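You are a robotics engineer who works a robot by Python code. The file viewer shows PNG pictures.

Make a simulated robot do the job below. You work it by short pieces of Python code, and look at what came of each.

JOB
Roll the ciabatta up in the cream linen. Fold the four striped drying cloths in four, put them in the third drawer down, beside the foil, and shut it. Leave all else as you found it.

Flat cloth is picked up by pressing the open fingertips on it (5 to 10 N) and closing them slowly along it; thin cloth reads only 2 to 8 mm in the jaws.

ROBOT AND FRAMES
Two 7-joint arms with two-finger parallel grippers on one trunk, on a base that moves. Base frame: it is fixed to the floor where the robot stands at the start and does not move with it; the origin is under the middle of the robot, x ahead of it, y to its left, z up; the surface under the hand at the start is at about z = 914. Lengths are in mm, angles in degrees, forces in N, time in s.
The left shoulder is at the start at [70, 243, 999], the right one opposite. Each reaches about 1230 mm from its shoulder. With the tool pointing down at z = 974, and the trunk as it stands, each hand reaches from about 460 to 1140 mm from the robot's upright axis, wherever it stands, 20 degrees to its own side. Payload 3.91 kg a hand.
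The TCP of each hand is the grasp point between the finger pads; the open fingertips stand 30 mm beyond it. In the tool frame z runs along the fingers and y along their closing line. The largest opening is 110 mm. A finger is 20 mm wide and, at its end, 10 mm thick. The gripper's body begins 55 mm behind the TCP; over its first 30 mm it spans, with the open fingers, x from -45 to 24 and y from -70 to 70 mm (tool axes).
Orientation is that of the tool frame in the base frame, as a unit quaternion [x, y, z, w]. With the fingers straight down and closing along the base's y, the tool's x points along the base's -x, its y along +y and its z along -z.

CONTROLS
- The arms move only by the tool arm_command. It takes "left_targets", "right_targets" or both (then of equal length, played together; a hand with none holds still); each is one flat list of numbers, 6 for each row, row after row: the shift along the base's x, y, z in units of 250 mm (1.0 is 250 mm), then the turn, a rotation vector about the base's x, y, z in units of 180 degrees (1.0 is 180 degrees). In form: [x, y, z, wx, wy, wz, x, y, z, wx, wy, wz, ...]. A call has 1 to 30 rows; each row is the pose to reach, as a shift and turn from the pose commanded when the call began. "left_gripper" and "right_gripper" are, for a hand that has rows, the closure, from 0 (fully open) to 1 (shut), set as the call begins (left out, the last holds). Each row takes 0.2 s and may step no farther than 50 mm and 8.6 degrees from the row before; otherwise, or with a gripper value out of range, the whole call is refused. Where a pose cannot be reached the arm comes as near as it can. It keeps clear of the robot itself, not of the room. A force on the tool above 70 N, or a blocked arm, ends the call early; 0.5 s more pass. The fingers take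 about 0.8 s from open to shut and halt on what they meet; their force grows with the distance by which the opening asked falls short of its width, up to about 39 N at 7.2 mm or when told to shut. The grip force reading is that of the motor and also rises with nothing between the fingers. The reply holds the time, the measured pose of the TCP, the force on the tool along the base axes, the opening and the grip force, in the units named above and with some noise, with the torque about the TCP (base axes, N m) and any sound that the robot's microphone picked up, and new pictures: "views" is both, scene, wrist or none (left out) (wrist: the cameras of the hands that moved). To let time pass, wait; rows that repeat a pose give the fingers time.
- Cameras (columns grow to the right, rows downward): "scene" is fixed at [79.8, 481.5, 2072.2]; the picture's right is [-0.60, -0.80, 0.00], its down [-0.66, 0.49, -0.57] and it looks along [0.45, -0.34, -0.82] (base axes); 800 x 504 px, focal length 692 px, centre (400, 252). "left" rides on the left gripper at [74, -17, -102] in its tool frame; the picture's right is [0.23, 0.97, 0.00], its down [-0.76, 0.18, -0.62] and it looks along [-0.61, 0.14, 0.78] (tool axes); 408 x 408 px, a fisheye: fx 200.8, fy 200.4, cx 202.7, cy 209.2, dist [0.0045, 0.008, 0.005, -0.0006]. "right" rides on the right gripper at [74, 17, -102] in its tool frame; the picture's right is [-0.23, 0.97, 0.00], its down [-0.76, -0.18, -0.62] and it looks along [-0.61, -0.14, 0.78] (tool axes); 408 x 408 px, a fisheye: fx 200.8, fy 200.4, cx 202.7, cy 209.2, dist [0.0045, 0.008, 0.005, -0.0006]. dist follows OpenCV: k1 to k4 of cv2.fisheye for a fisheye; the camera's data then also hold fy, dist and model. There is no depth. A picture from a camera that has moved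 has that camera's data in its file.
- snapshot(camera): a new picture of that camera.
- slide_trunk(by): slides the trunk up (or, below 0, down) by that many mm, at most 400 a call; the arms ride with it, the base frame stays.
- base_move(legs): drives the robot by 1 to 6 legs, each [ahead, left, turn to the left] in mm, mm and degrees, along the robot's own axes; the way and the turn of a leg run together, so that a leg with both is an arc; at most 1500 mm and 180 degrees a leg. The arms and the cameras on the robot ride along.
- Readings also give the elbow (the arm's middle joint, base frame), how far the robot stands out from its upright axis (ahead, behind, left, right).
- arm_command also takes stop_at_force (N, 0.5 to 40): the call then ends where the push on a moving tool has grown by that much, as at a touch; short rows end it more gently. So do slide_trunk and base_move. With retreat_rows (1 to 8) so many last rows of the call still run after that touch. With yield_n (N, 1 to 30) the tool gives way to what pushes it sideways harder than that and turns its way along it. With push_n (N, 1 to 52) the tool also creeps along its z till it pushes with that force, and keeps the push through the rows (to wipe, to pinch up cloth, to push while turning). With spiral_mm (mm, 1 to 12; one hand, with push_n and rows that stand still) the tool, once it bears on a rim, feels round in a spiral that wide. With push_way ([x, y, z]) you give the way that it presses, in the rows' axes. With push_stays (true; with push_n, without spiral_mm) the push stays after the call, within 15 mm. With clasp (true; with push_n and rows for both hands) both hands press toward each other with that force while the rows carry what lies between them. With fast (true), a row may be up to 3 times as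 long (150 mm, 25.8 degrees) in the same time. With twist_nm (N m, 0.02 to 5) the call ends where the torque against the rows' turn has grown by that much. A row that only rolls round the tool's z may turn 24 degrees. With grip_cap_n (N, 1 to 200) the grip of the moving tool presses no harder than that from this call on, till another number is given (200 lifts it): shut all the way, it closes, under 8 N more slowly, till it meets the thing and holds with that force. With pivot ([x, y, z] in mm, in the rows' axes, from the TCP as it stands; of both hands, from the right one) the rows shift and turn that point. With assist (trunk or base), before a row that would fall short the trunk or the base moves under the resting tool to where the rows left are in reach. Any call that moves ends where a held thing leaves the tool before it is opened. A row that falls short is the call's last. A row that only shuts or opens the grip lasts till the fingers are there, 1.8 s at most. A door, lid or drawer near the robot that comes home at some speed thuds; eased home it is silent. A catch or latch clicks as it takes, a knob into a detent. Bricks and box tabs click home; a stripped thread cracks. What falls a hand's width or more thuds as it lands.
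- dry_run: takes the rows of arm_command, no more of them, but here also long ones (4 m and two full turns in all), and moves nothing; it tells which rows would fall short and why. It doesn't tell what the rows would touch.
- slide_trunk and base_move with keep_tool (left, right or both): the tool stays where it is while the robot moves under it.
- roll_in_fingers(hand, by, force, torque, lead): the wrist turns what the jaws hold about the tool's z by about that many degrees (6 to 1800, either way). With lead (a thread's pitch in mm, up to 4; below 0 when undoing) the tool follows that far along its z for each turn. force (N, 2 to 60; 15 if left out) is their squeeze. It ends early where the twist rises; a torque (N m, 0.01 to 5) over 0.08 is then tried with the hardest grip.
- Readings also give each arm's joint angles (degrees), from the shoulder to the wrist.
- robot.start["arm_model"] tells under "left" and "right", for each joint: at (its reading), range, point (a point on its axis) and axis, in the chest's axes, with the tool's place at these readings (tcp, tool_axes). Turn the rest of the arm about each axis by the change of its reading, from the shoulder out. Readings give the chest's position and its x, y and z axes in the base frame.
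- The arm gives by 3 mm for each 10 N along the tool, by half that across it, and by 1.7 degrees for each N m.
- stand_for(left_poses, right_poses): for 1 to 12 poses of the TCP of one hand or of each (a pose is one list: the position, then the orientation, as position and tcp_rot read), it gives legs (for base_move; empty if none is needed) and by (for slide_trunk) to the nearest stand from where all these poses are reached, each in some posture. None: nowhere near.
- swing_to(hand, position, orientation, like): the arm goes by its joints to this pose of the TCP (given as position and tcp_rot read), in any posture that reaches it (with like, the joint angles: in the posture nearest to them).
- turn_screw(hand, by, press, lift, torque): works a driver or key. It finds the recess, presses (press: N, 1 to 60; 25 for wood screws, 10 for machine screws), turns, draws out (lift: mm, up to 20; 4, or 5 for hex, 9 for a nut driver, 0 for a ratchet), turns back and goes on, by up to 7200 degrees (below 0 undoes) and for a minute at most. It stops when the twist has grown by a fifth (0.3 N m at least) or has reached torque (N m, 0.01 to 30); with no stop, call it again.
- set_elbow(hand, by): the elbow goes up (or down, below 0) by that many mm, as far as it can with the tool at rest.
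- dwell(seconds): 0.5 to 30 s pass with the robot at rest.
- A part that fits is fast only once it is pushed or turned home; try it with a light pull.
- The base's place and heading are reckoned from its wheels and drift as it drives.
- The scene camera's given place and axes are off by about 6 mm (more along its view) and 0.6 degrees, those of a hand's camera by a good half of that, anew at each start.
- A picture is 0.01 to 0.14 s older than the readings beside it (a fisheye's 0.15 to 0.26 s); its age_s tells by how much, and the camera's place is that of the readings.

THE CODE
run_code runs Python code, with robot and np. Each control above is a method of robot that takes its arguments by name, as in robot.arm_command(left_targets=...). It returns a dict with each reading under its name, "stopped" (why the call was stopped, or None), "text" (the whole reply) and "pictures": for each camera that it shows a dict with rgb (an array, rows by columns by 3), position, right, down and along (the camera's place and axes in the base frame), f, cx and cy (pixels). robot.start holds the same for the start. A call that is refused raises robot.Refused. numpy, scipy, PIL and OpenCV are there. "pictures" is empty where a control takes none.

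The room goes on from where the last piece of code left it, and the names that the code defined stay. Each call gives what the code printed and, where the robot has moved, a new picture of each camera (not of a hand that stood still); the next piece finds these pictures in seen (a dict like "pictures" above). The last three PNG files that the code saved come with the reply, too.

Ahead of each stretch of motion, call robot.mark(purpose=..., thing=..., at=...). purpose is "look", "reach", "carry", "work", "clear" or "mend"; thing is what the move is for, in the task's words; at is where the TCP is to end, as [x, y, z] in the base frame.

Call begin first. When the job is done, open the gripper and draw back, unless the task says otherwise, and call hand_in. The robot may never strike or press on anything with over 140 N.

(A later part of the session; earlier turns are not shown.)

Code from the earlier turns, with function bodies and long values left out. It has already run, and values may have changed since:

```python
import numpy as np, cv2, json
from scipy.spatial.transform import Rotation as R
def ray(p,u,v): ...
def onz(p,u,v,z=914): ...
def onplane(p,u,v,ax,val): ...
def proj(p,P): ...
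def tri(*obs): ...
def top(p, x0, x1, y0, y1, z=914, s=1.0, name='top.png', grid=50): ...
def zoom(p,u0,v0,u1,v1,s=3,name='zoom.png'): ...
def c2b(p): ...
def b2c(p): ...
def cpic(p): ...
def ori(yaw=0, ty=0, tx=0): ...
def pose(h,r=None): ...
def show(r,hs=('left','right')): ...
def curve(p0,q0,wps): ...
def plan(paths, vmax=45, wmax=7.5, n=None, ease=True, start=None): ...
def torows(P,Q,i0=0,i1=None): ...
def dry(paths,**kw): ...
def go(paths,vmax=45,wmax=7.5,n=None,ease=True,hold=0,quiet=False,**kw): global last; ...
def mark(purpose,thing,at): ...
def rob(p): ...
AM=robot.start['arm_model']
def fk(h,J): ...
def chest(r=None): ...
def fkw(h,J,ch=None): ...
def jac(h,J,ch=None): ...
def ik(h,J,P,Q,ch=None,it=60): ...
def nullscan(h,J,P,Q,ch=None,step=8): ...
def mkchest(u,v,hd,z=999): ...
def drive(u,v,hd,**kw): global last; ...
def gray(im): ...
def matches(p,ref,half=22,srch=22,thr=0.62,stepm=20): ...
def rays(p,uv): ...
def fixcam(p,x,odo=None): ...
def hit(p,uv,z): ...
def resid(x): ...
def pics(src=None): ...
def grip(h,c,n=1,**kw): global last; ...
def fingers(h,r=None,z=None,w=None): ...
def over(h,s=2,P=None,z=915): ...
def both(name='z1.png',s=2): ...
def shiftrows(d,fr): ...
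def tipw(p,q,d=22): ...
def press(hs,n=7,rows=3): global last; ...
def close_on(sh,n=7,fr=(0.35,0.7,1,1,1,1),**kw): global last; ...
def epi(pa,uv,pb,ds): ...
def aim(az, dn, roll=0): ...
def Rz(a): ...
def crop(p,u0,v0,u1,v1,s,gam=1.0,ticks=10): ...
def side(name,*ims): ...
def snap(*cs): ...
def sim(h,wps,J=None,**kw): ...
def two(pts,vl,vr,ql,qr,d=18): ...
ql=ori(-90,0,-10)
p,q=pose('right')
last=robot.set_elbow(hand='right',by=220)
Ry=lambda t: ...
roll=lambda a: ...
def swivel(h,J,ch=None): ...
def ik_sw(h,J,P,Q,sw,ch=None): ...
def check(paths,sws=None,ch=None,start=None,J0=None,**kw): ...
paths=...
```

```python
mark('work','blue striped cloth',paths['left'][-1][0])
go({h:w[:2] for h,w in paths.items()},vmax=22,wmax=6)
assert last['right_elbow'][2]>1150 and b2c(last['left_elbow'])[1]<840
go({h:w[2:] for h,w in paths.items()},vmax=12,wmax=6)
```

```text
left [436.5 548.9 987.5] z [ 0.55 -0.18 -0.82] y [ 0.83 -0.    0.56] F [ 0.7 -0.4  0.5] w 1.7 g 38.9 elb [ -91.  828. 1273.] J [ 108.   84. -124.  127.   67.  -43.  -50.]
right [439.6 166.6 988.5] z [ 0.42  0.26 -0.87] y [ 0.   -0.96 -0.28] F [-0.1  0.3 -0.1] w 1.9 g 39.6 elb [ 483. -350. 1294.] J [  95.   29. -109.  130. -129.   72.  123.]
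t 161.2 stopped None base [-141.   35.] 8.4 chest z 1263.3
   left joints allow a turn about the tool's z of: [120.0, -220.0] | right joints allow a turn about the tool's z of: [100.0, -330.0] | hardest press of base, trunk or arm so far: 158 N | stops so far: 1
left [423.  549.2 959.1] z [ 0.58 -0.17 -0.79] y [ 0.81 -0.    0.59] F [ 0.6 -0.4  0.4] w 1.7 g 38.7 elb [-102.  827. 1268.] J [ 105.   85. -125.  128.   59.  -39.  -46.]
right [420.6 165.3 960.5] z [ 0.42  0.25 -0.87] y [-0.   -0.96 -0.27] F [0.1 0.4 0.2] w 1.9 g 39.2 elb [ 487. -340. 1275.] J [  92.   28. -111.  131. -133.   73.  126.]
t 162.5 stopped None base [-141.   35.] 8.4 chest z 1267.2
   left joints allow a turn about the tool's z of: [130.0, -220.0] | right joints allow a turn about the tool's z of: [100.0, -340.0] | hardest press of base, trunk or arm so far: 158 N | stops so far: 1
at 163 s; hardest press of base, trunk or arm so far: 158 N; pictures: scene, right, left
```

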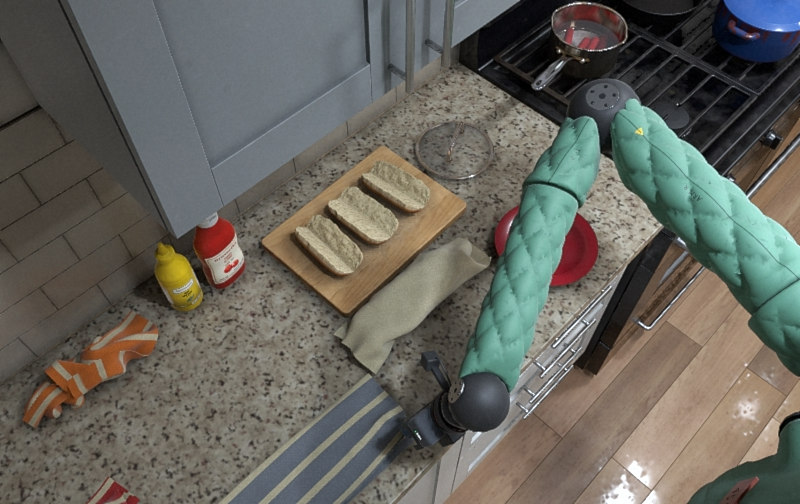

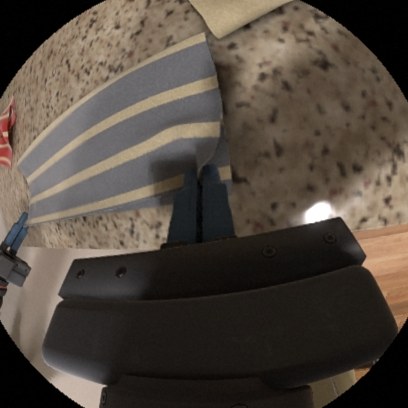

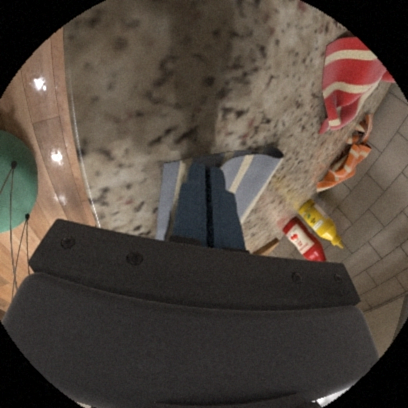

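```python
P=pics()
a=top(P['left'],370,620,400,600,z=918,s=2.4,name=None,grid=20);b=top(P['scene'],370,620,120,420,z=918,s=2.4,name=None,grid=20)
side('z1.png',a,b)
side('z2.png',crop(P['left'],140,130,300,250,5,0.8),crop(P['right'],120,90,260,230,5,0.8))
top(P['right'],370,620,120,580,z=918,s=2.4,grid=20)
```

```text
at 163 s; hardest press of base, trunk or arm so far: 158 N; pictures: z1.png, z2.png, top.png
```

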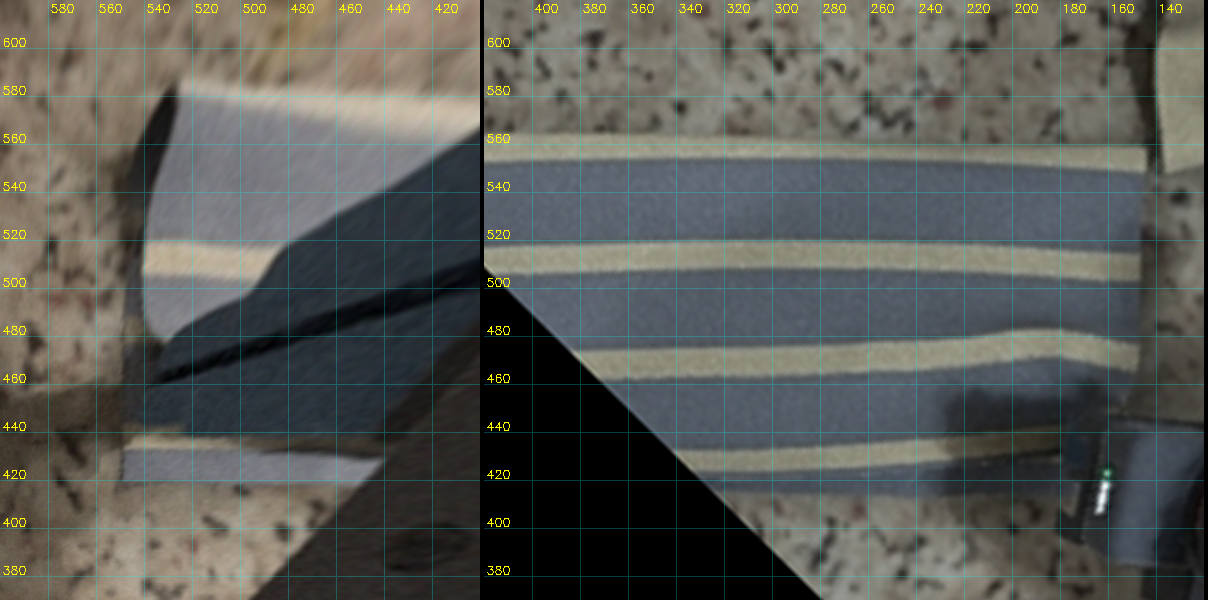

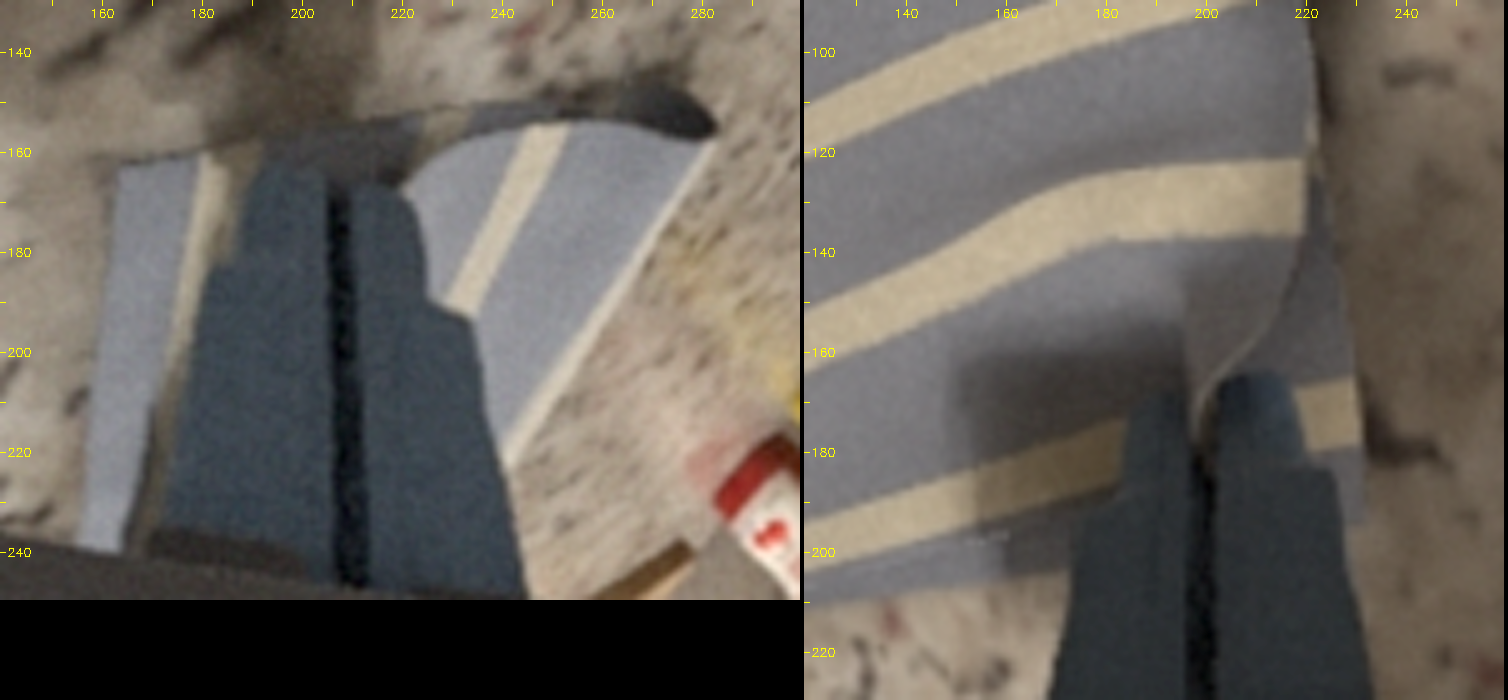

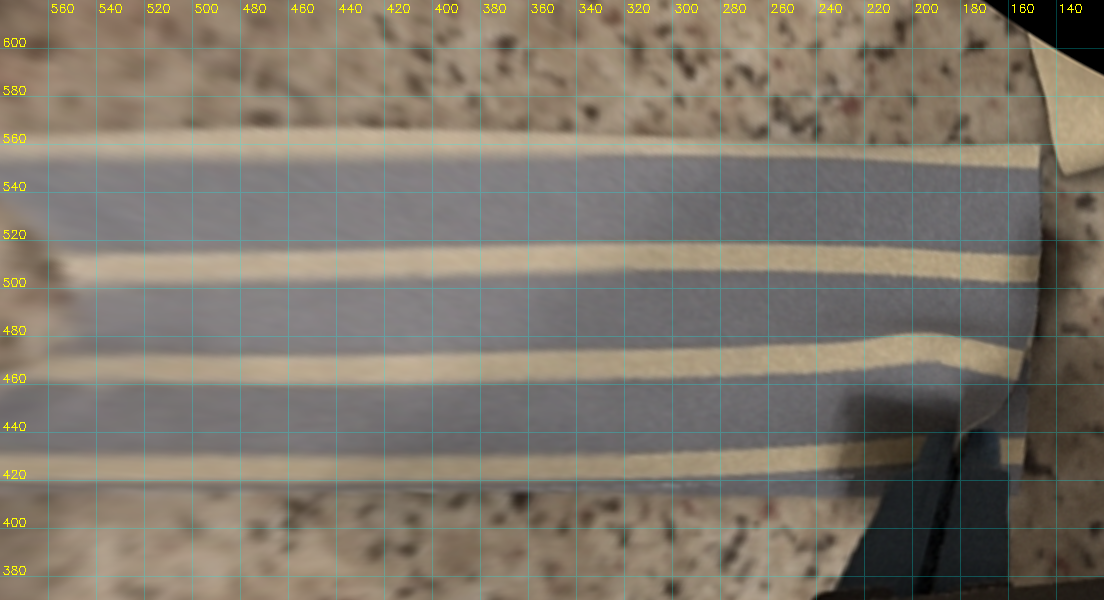

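```python
pl,ql_=pose('left');pr,qr_=pose('right')
paths={'left':[(pl+ql_.apply([0,0,-35]),ql_),([440,470,1050],ori(-45,-15,0)),([490,353,1020],ori(0))],
       'right':[(pr+qr_.apply([0,0,-35]),qr_),([450,20,1080],ori(-140,-10,8)),([520,-230,1130],ori(-90))]}
ok=check(paths)
mark('clear','blue striped cloth',[490,353,1020])
if ok:
    grip(['left','right'],0.82)
    go(paths,vmax=38,wmax=7)
```

```text
left sw 12 end [ 100.   52. -109.  118.   90.  -77.   57.] J6 [-77. -39.] J7 [-48.  57.] elb vmax 832 zmin 1262 ['J3']
right sw 12 end [ 124.   67. -124.  123.  -80.   82.  -30.] J6 [70. 82.] J7 [-30. 126.] elb vmax -336 zmin 1275 []
at 163 s; hardest press of base, trunk or arm so far: 158 N; pictures: none, as the robot has not moved
```

```python
grip(['left','right'],0.82)
go(paths,vmax=38,wmax=7)
```

```text
left [423.2 549.7 959.2] z [ 0.58 -0.18 -0.8 ] y [ 0.81 -0.    0.59] F [ 0.7 -0.3  0.7] w 19.7 g 0.0 elb [-102.  827. 1268.] J [ 105.   85. -125.  128.   59.  -39.  -46.]
right [420.5 165.6 960.4] z [ 0.42  0.24 -0.87] y [-0.   -0.96 -0.27] F [ 0.3 -0.1 -0.1] w 19.7 g 0.1 elb [ 487. -339. 1275.] J [  92.   28. -110.  131. -132.   73.  126.]
t 163.1 stopped None base [-141.   35.] 8.4 chest z 1266.9
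   left joints allow a turn about the tool's z of: [130.0, -220.0] | right joints allow a turn about the tool's z of: [100.0, -340.0] | hardest press of base, trunk or arm so far: 158 N | stops so far: 1
left [ 489.4  351.8 1020.3] z [-0.  0. -1.] y [0. 1. 0.] F [-0.1  0.4  0.3] w 19.7 g 0.0 elb [ 186.  736. 1343.] J [ 105.   52. -114.  119.   92.  -75.   57.]
right [ 520.9 -231.1 1129.8] z [-0.01  0.   -1.  ] y [ 1.   -0.   -0.01] F [-0.  -0.1  0.2] w 19.7 g 0.1 elb [ 240. -652. 1357.] J [ 118.   69. -115.  125.  -81.   86.  -28.]
t 167.7 stopped None base [-141.   35.] 8.4 chest z 1264.1
   left joints allow a turn about the tool's z of: [220.0, -110.0] | right joints allow a turn about the tool's z of: [200.0, -140.0] | hardest press of base, trunk or arm so far: 158 N | stops so far: 1
at 168 s; hardest press of base, trunk or arm so far: 158 N; pictures: scene, right, left
```

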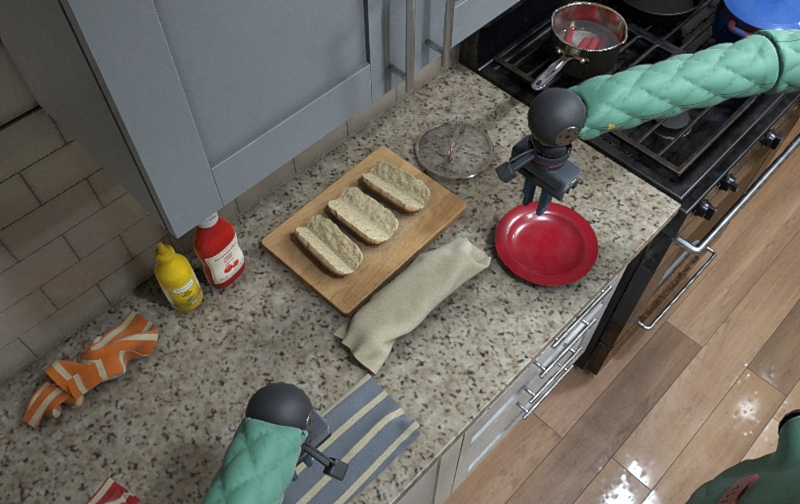

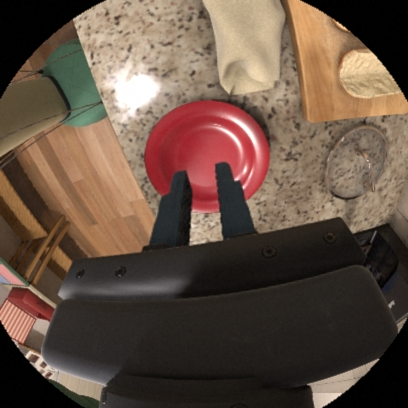

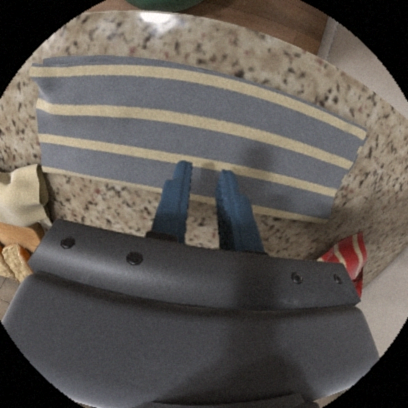

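```python
P=pics()
top(P['left'],370,620,110,600,z=921,s=2.6,grid=20)
```

```text
at 168 s; hardest press of base, trunk or arm so far: 158 N; pictures: top.png
```

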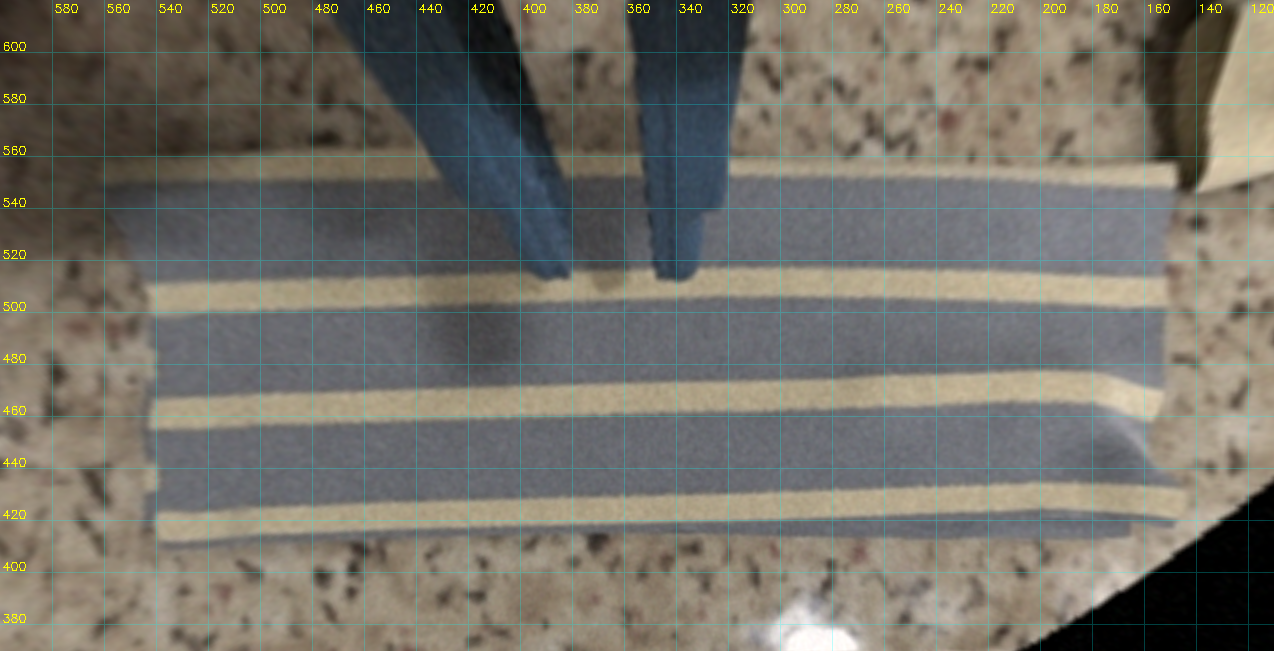

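```python
mark('work','blue striped cloth',[482,349,947])
go({'left':[([482,349,951],ori(0))]},vmax=22,left_gripper=0.4,quiet=True)
press(['left'],8)
close_on({'left':[0,0,0]},8,fr=(0,)*7,views='wrist')
P=pics(last['pictures']); side('z1.png',crop(P['left'],90,0,320,200,5,0.8))
```

```text
left [482.  349.2 946. ] z [ 0. -0. -1.] y [ 0.  1. -0.] F [1.1 1.3 6.8] w 66.1 g 0.1 elb [ 198.  732. 1310.] J [ 100.   51. -116.  119.   86.  -70.   59.]
t 170.0 stopped None base [-141.   35.] 8.4 chest z 1263.5
   left joints allow a turn about the tool's z of: [230.0, -110.0] | hardest press of base, trunk or arm so far: 158 N | stops so far: 1
left [482.4 349.1 946.1] z [ 0. -0. -1.] y [-0.  1. -0.] F [-0.3 -1.1  7.8] w 3.1 g 38.8 elb [ 198.  733. 1309.] J [ 100.   51. -116.  119.   86.  -70.   59.]
t 173.5 stopped None base [-141.   35.] 8.4 chest z 1263.3
   left joints allow a turn about the tool's z of: [230.0, -110.0] | hardest press of base, trunk or arm so far: 158 N | stops so far: 1
at 174 s; hardest press of base, trunk or arm so far: 158 N; pictures: scene, left, z1.png
```

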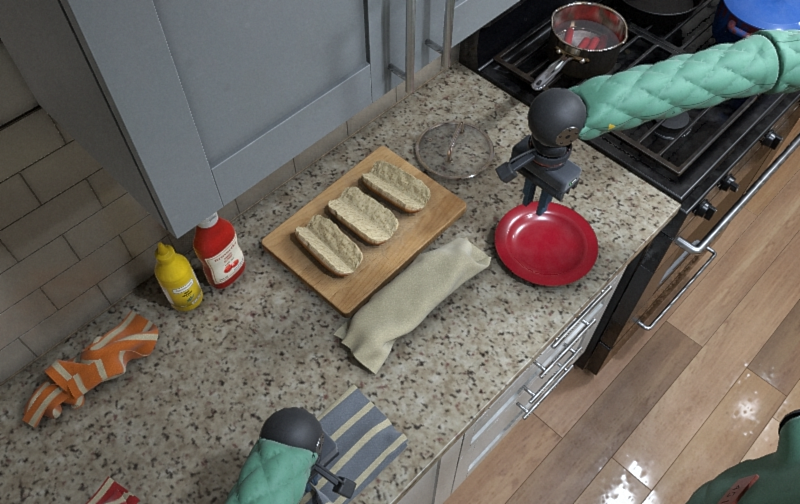

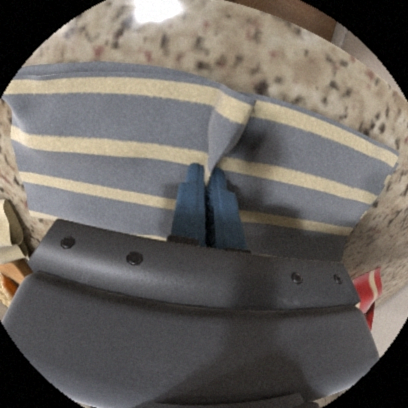

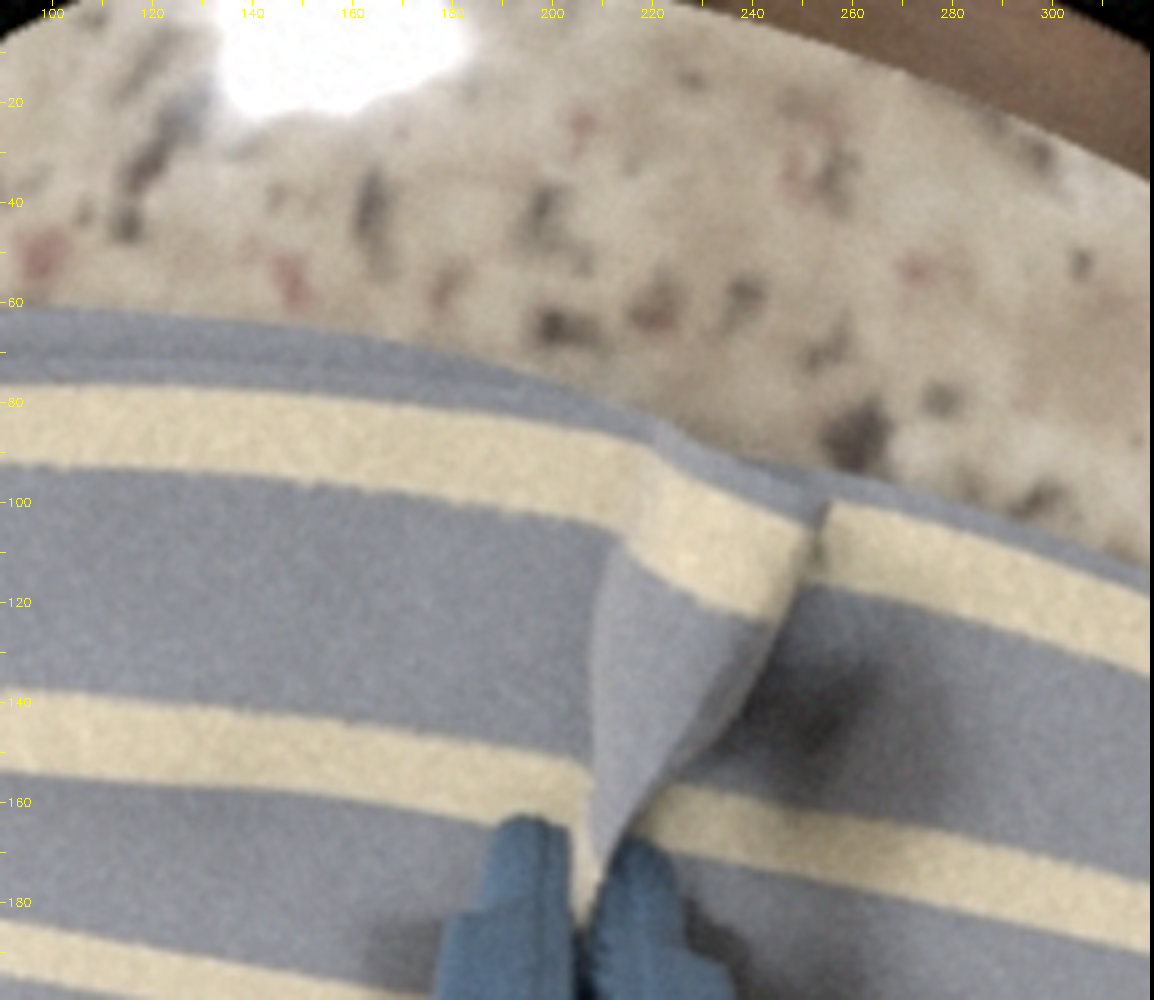

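```python
paths={'left':[([482,349,1060],ori(0)),([484,330,1165],ori(-5)),([505,190,1172],ori(-48)),([528,45,1160],ori(-90))]}
ok=check(paths)
mark('carry','blue striped cloth',[528,45,1160])
if ok: go(paths,vmax=24,wmax=6)
```

```text
left sw 16 end [ 108.   21. -101.  107.  105.  -81.  -15.] J6 [-81. -70.] J7 [-15.  58.] elb vmax 731 zmin 1307 []
left [ 527.9   45.3 1156.1] z [ 0. -0. -1.] y [ 1. -0.  0.] F [0.1 0.5 0.3] w 3.1 g 38.5 elb [ 363.  523. 1400.] J [106.  22. -98. 108. 102. -83. -14.]
t 179.8 stopped None base [-141.   35.] 8.4 chest z 1264.8
   left joints allow a turn about the tool's z of: [160.0, -220.0] | hardest press of base, trunk or arm so far: 158 N | stops so far: 1
at 180 s; hardest press of base, trunk or arm so far: 158 N; pictures: scene, left
```

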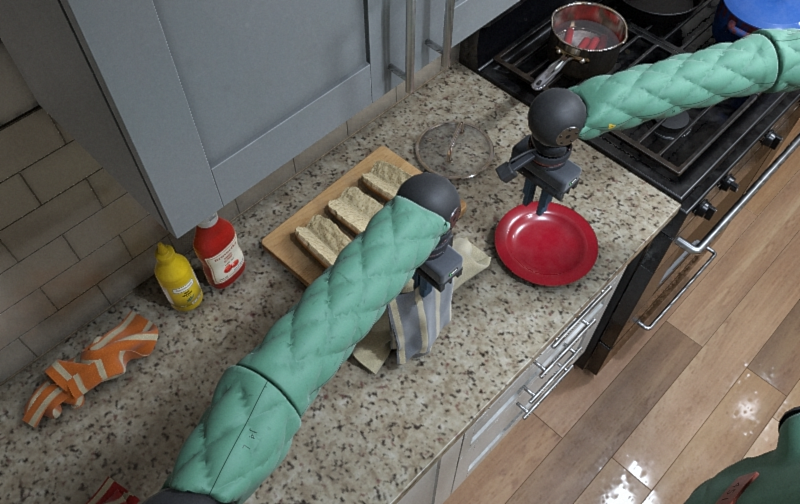

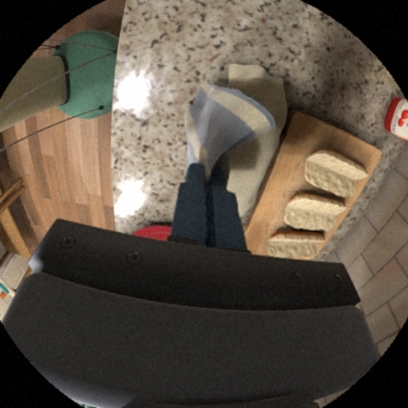

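```python
P=snap()
side('z1.png',crop(P['scene'],370,260,470,380,6,0.8),crop(P['left'],170,65,290,195,6,0.8))
side('z2.png',crop(P['right'],150,0,300,100,6,0.8))
```

```text
at 182 s; hardest press of base, trunk or arm so far: 158 N; pictures: z1.png, z2.png
```

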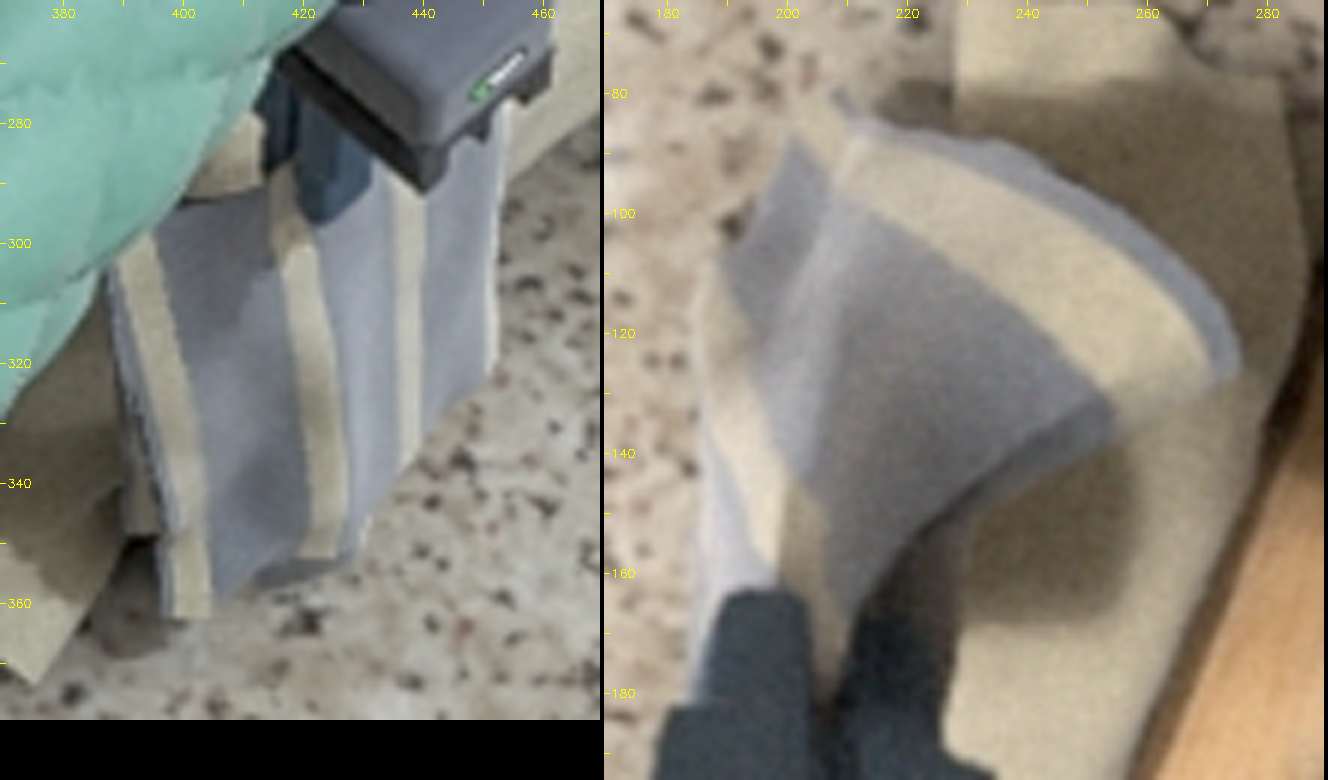

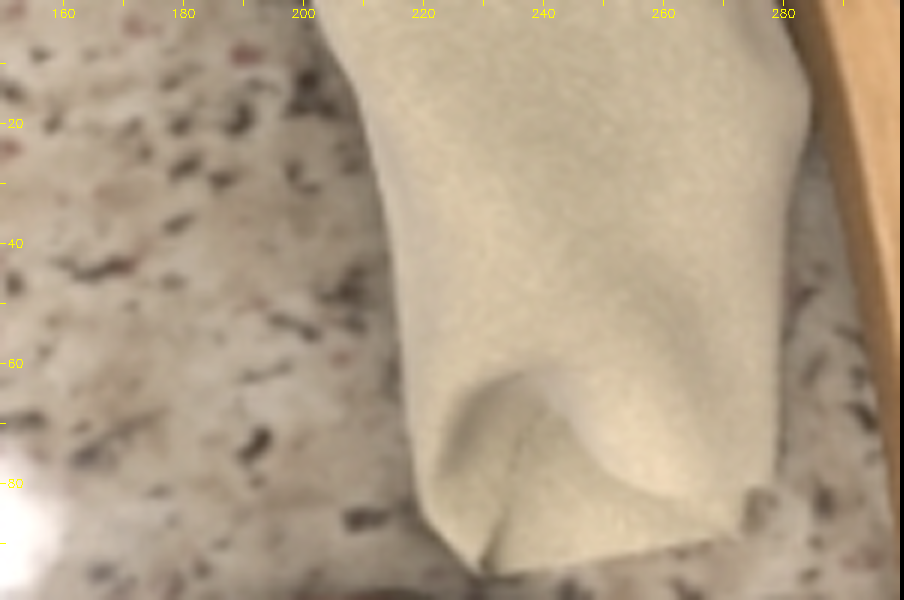

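```python
VS=20
paths={'left':[tipw([u,VS,z],ori(-90,t),30) for u,z,t in [(528,1085,-3),(470,1020,-16),(410,965,-31),(360,934,-44)]]}
ok=check(paths,sws=(16,30))
mark('carry','blue striped cloth',paths['left'][-1][0])
if ok: go(paths,vmax=20,wmax=5)
```

```text
left sw 16 end [  93.   11. -118.  138.   34.  -95.   37.] J6 [-95. -75.] J7 [-15.  37.] elb vmax 518 zmin 1281 []
left sw 30 end [ 104.    5. -126.  138.   38.  -87.   47.] J6 [-87. -63.] J7 [-15.  47.] elb vmax 518 zmin 1376 []
left [338.7  19.8 956.4] z [ 0.69  0.01 -0.72] y [0.72 0.01 0.69] F [ 0.6 -0.3  0.3] w 3.1 g 39.4 elb [ 419.  417. 1309.] J [  96.    9. -120.  139.   36.  -94.   41.]
t 185.9 stopped None base [-141.   35.] 8.4 chest z 1265.9
   left joints allow a turn about the tool's z of: [120.0, -240.0] | hardest press of base, trunk or arm so far: 158 N | stops so far: 1
at 186 s; hardest press of base, trunk or arm so far: 158 N; pictures: scene, left
```

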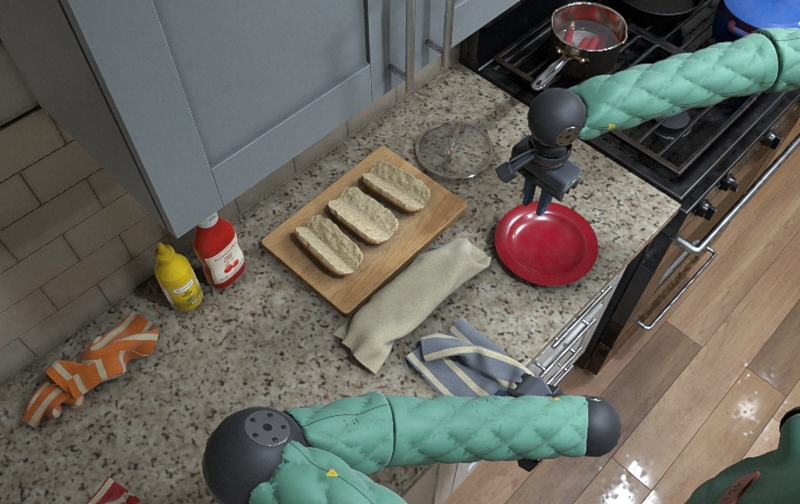

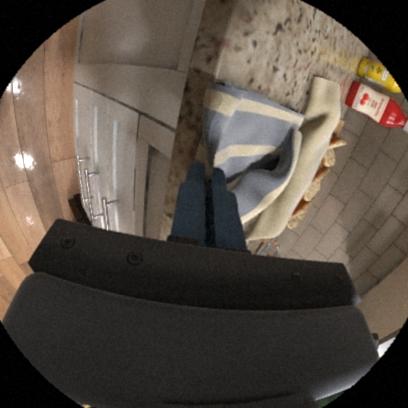

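```python
P=pics()
side('z1.png',crop(P['scene'],395,305,555,405,6,0.8))
side('z2.png',crop(P['left'],185,70,320,240,6,0.8))
top(P['scene'],320,600,-120,160,z=925,s=3,grid=20)
```

```text
at 186 s; hardest press of base, trunk or arm so far: 158 N; pictures: z1.png, z2.png, top.png
```

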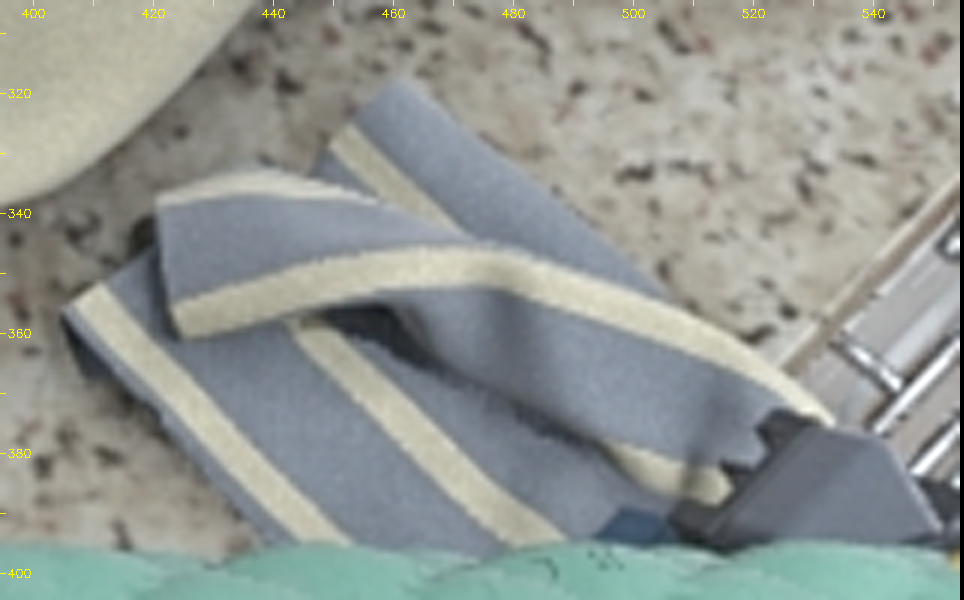

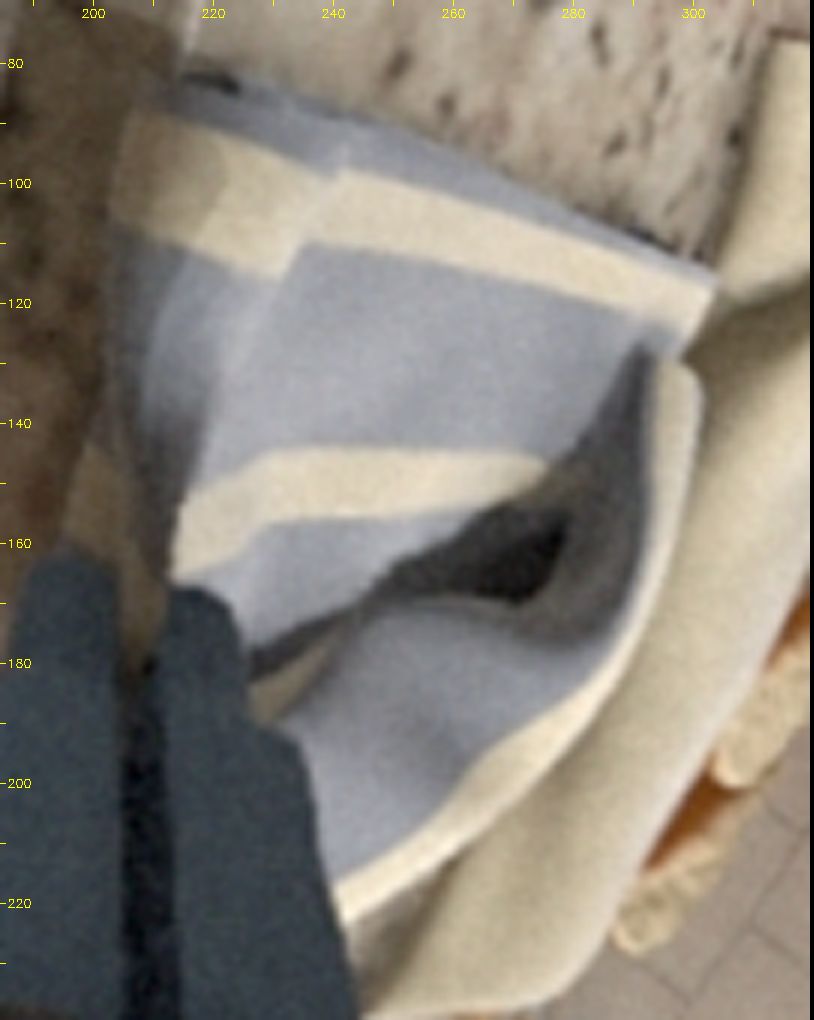

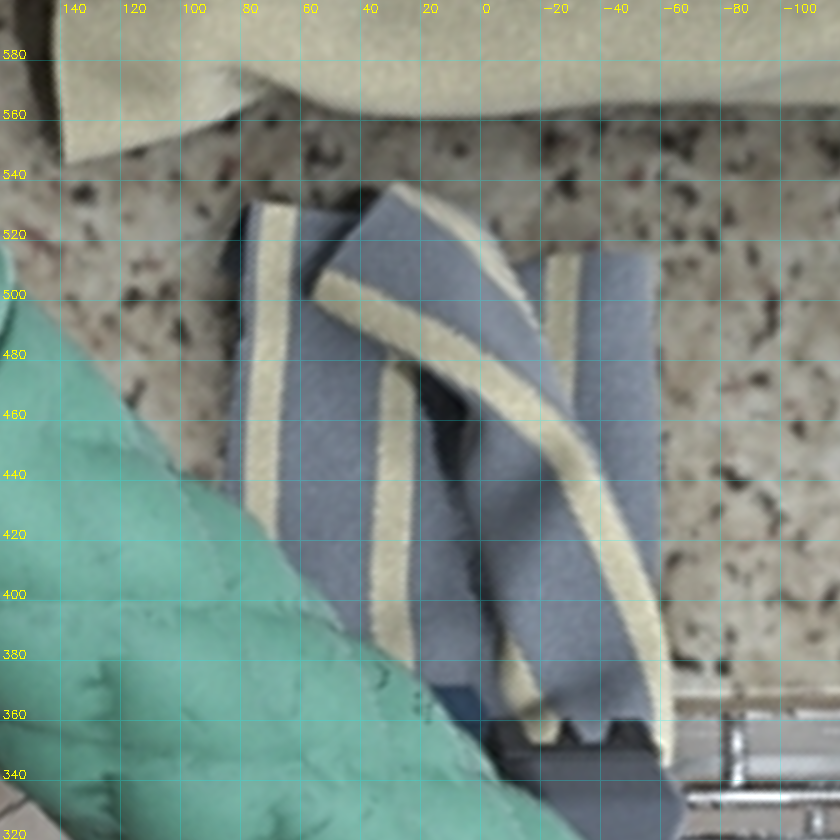

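```python
print(tri((P['scene'],424.5,361),(P['left'],293,125)),tri((P['scene'],420.5,338),(P['left'],301,131)),tri((P['scene'],405,357),(P['left'],303,115)))
for uv in [(292,160),(285,180),(265,200),(243,220)]:
    print(uv); epi(P['left'],uv,P['scene'],range(130,290,30))
```

```text
(array([497.7,  63.3, 935.5]), [2.1, 2.1]) (array([532. ,  48.2, 940.7]), [12.0, 12.0]) (array([529.3,  79.8, 931.6]), [0.6, 0.6])
(292, 160)
130 [384.  57. 983.] [475.9 391.4]
160 [412.  49. 975.] [466.2 379.3]
190 [440.  42. 967.] [456.8 367.7]
220 [468.  34. 959.] [447.7 356.5]
250 [496.  27. 952.] [438.9 345.6]
280 [524.  19. 944.] [430.4 335.1]
(285, 180)
130 [381.  44. 985.] [482.6 387.2]
160 [408.  33. 978.] [474.3 374.3]
190 [435.  23. 971.] [466.3 361.8]
220 [462.  13. 964.] [458.6 349.8]
250 [489.   2. 956.] [451.1 338.1]
280 [517.  -8. 949.] [443.9 326.9]
(265, 200)
130 [372.  28. 982.] [492.3 385.2]
160 [397.  14. 974.] [486.1 371.9]
190 [423.   0. 966.] [480.1 359.2]
220 [448. -14. 958.] [474.3 346.9]
250 [473. -28. 950.] [468.7 335. ]
280 [499. -42. 942.] [463.3 323.6]
(243, 220)
130 [361.  13. 978.] [503.  384.6]
160 [384.  -5. 969.] [498.9 371.3]
190 [406. -22. 961.] [495.1 358.5]
220 [429. -40. 952.] [491.4 346.1]
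250 [452. -57. 943.] [487.8 334.3]
280 [474. -75. 934.] [484.3 322.8]
at 186 s; hardest press of base, trunk or arm so far: 158 N; pictures: none, as the robot has not moved
```

```python
paths={'right':[([490,-40,1070],ori(-90)),([482,70,1020],ori(-90)),([481,73,964],ori(-90))]}
ok=check(paths)
mark('mend','blue striped cloth',[495,-75,972])
if ok:
    go(paths,vmax=30,right_gripper=0.95)
    go({'right':[([484,20,964],ori(-90)),([490,-30,967],ori(-90)),([495,-75,972],ori(-90)),([500,-110,1030],ori(-90))]},vmax=15)
```

```text
right sw 7 end [  91.   36. -104.  119.  -96.   78.    2.] J6 [78. 86.] J7 [-29.   2.] elb vmax -416 zmin 1261 []
right [480.5  72.6 964.1] z [ 0. -0. -1.] y [ 1. -0.  0.] F [-0.4  0.2  0.3] w 5.6 g 0.0 elb [ 463. -393. 1345.] J [ 102.   33. -116.  121.  -92.   68.    4.]
t 189.7 stopped None base [-141.   35.] 8.4 chest z 1265.6
   right joints allow a turn about the tool's z of: [170.0, -170.0] | hardest press of base, trunk or arm so far: 158 N | stops so far: 1
right [ 499.9 -109.9 1030.3] z [ 0.  0. -1.] y [1.   0.01 0.  ] F [-0.  -0.2  0.2] w 5.6 g 0.1 elb [ 346. -568. 1364.] J [ 110.   55. -118.  127.  -89.   74.  -13.]
t 193.6 stopped None base [-141.   35.] 8.4 chest z 1265.5
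   right joints allow a turn about the tool's z of: [180.0, -150.0] | hardest press of base, trunk or arm so far: 158 N | stops so far: 1
at 194 s; hardest press of base, trunk or arm so far: 158 N; pictures: scene, right
```

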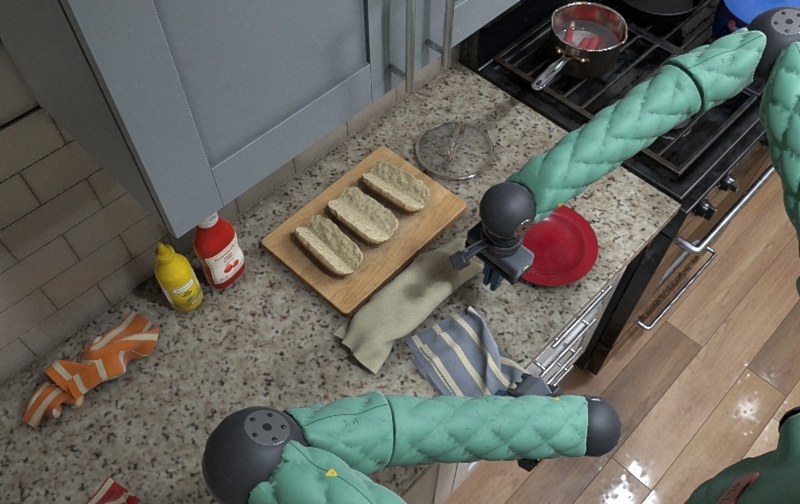

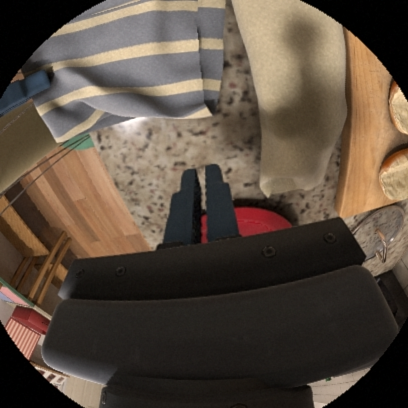

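```python
pl,ql_=pose('left')
paths={'left':[(pl+ql_.apply([0,0,-38]),ql_),([400,150,1080],ori(-70,-25)),([560,480,1120],ori(-20,-5)),([660,650,1080],ori(0))]}
ok=check(paths)
mark('clear','blue striped cloth',[660,650,1080])
grip('left',0.8)
if ok: go(paths,vmax=42,wmax=7,left_gripper=0.3)
```

```text
left sw 20 end [ 110.   52. -122.   80.  106.  -77.   14.] J6 [-95. -69.] J7 [14. 43.] elb vmax 745 zmin 1308 ['J4']
left [339.3  20.4 955.9] z [ 0.69  0.   -0.72] y [ 0.72 -0.    0.69] F [ 0.4 -0.4  0.3] w 21.9 g 0.0 elb [ 419.  418. 1310.] J [  97.    9. -120.  139.   36.  -94.   40.]
t 194.4 stopped None base [-141.   35.] 8.4 chest z 1265.5
   left joints allow a turn about the tool's z of: [120.0, -240.0] | hardest press of base, trunk or arm so far: 158 N | stops so far: 1
at 194 s; hardest press of base, trunk or arm so far: 158 N; pictures: scene, left
```

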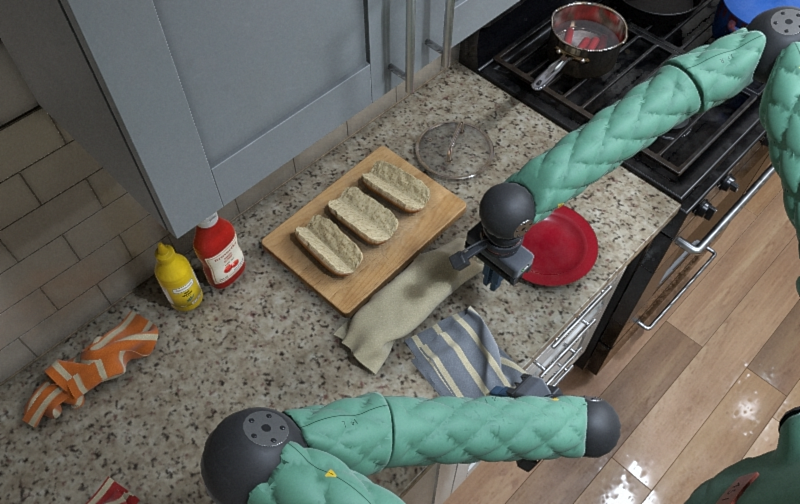

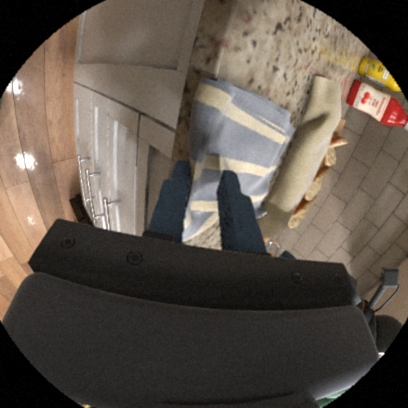

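```python
paths={'left':[tipw([340,20,958],ori(-90,-33),30),([410,140,1085],ori(-70,-12)),([560,480,1120],ori(-20,0)),([660,650,1080],ori(0))]}
ok=check(paths)
if ok: go(paths,vmax=42,wmax=7)
```

```text
left sw 20 end [ 110.   52. -122.   80.  106.  -77.   14.] J6 [-92. -71.] J7 [14. 40.] elb vmax 741 zmin 1309 []
left [ 659.6  649.5 1079.9] z [-0.    0.01 -1.  ] y [-0.    1.    0.01] F [-0.1  0.3  0.4] w 21.9 g 0.1 elb [ 162.  755. 1322.] J [ 102.   55. -106.   82.   97.  -84.   17.]
t 200.3 stopped None base [-141.   35.] 8.4 chest z 1264.3
   left joints allow a turn about the tool's z of: [180.0, -150.0] | hardest press of base, trunk or arm so far: 158 N | stops so far: 1
at 200 s; hardest press of base, trunk or arm so far: 158 N; pictures: scene, left
```

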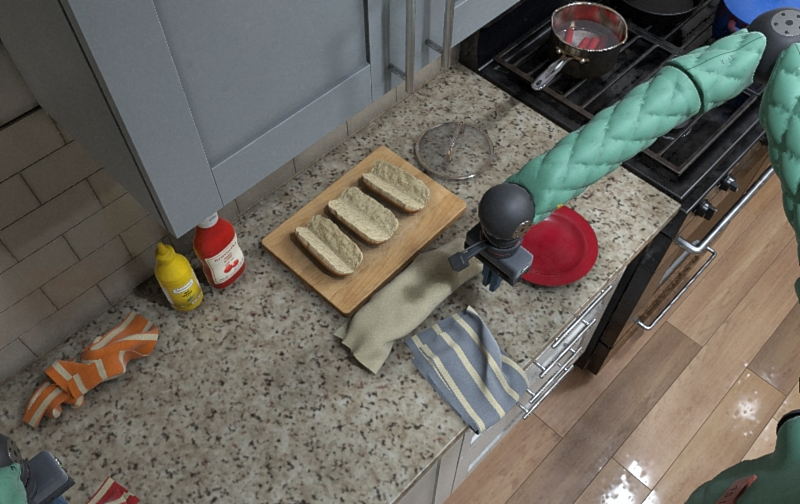

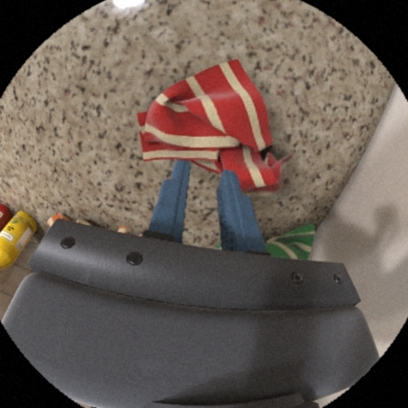

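```python
P=snap(); PR=P
side('z1.png',top(P['scene'],300,600,-120,160,z=925,s=2.6,grid=20,name=None),top(P['right'],300,600,-120,160,z=925,s=2.6,grid=20,name=None))
side('z2.png',crop(P['left'],125,45,305,205,6,0.8))
top(P['left'],540,780,540,840,z=918,s=3.5,grid=20)
```

```text
at 200 s; hardest press of base, trunk or arm so far: 158 N; pictures: z1.png, z2.png, top.png
```

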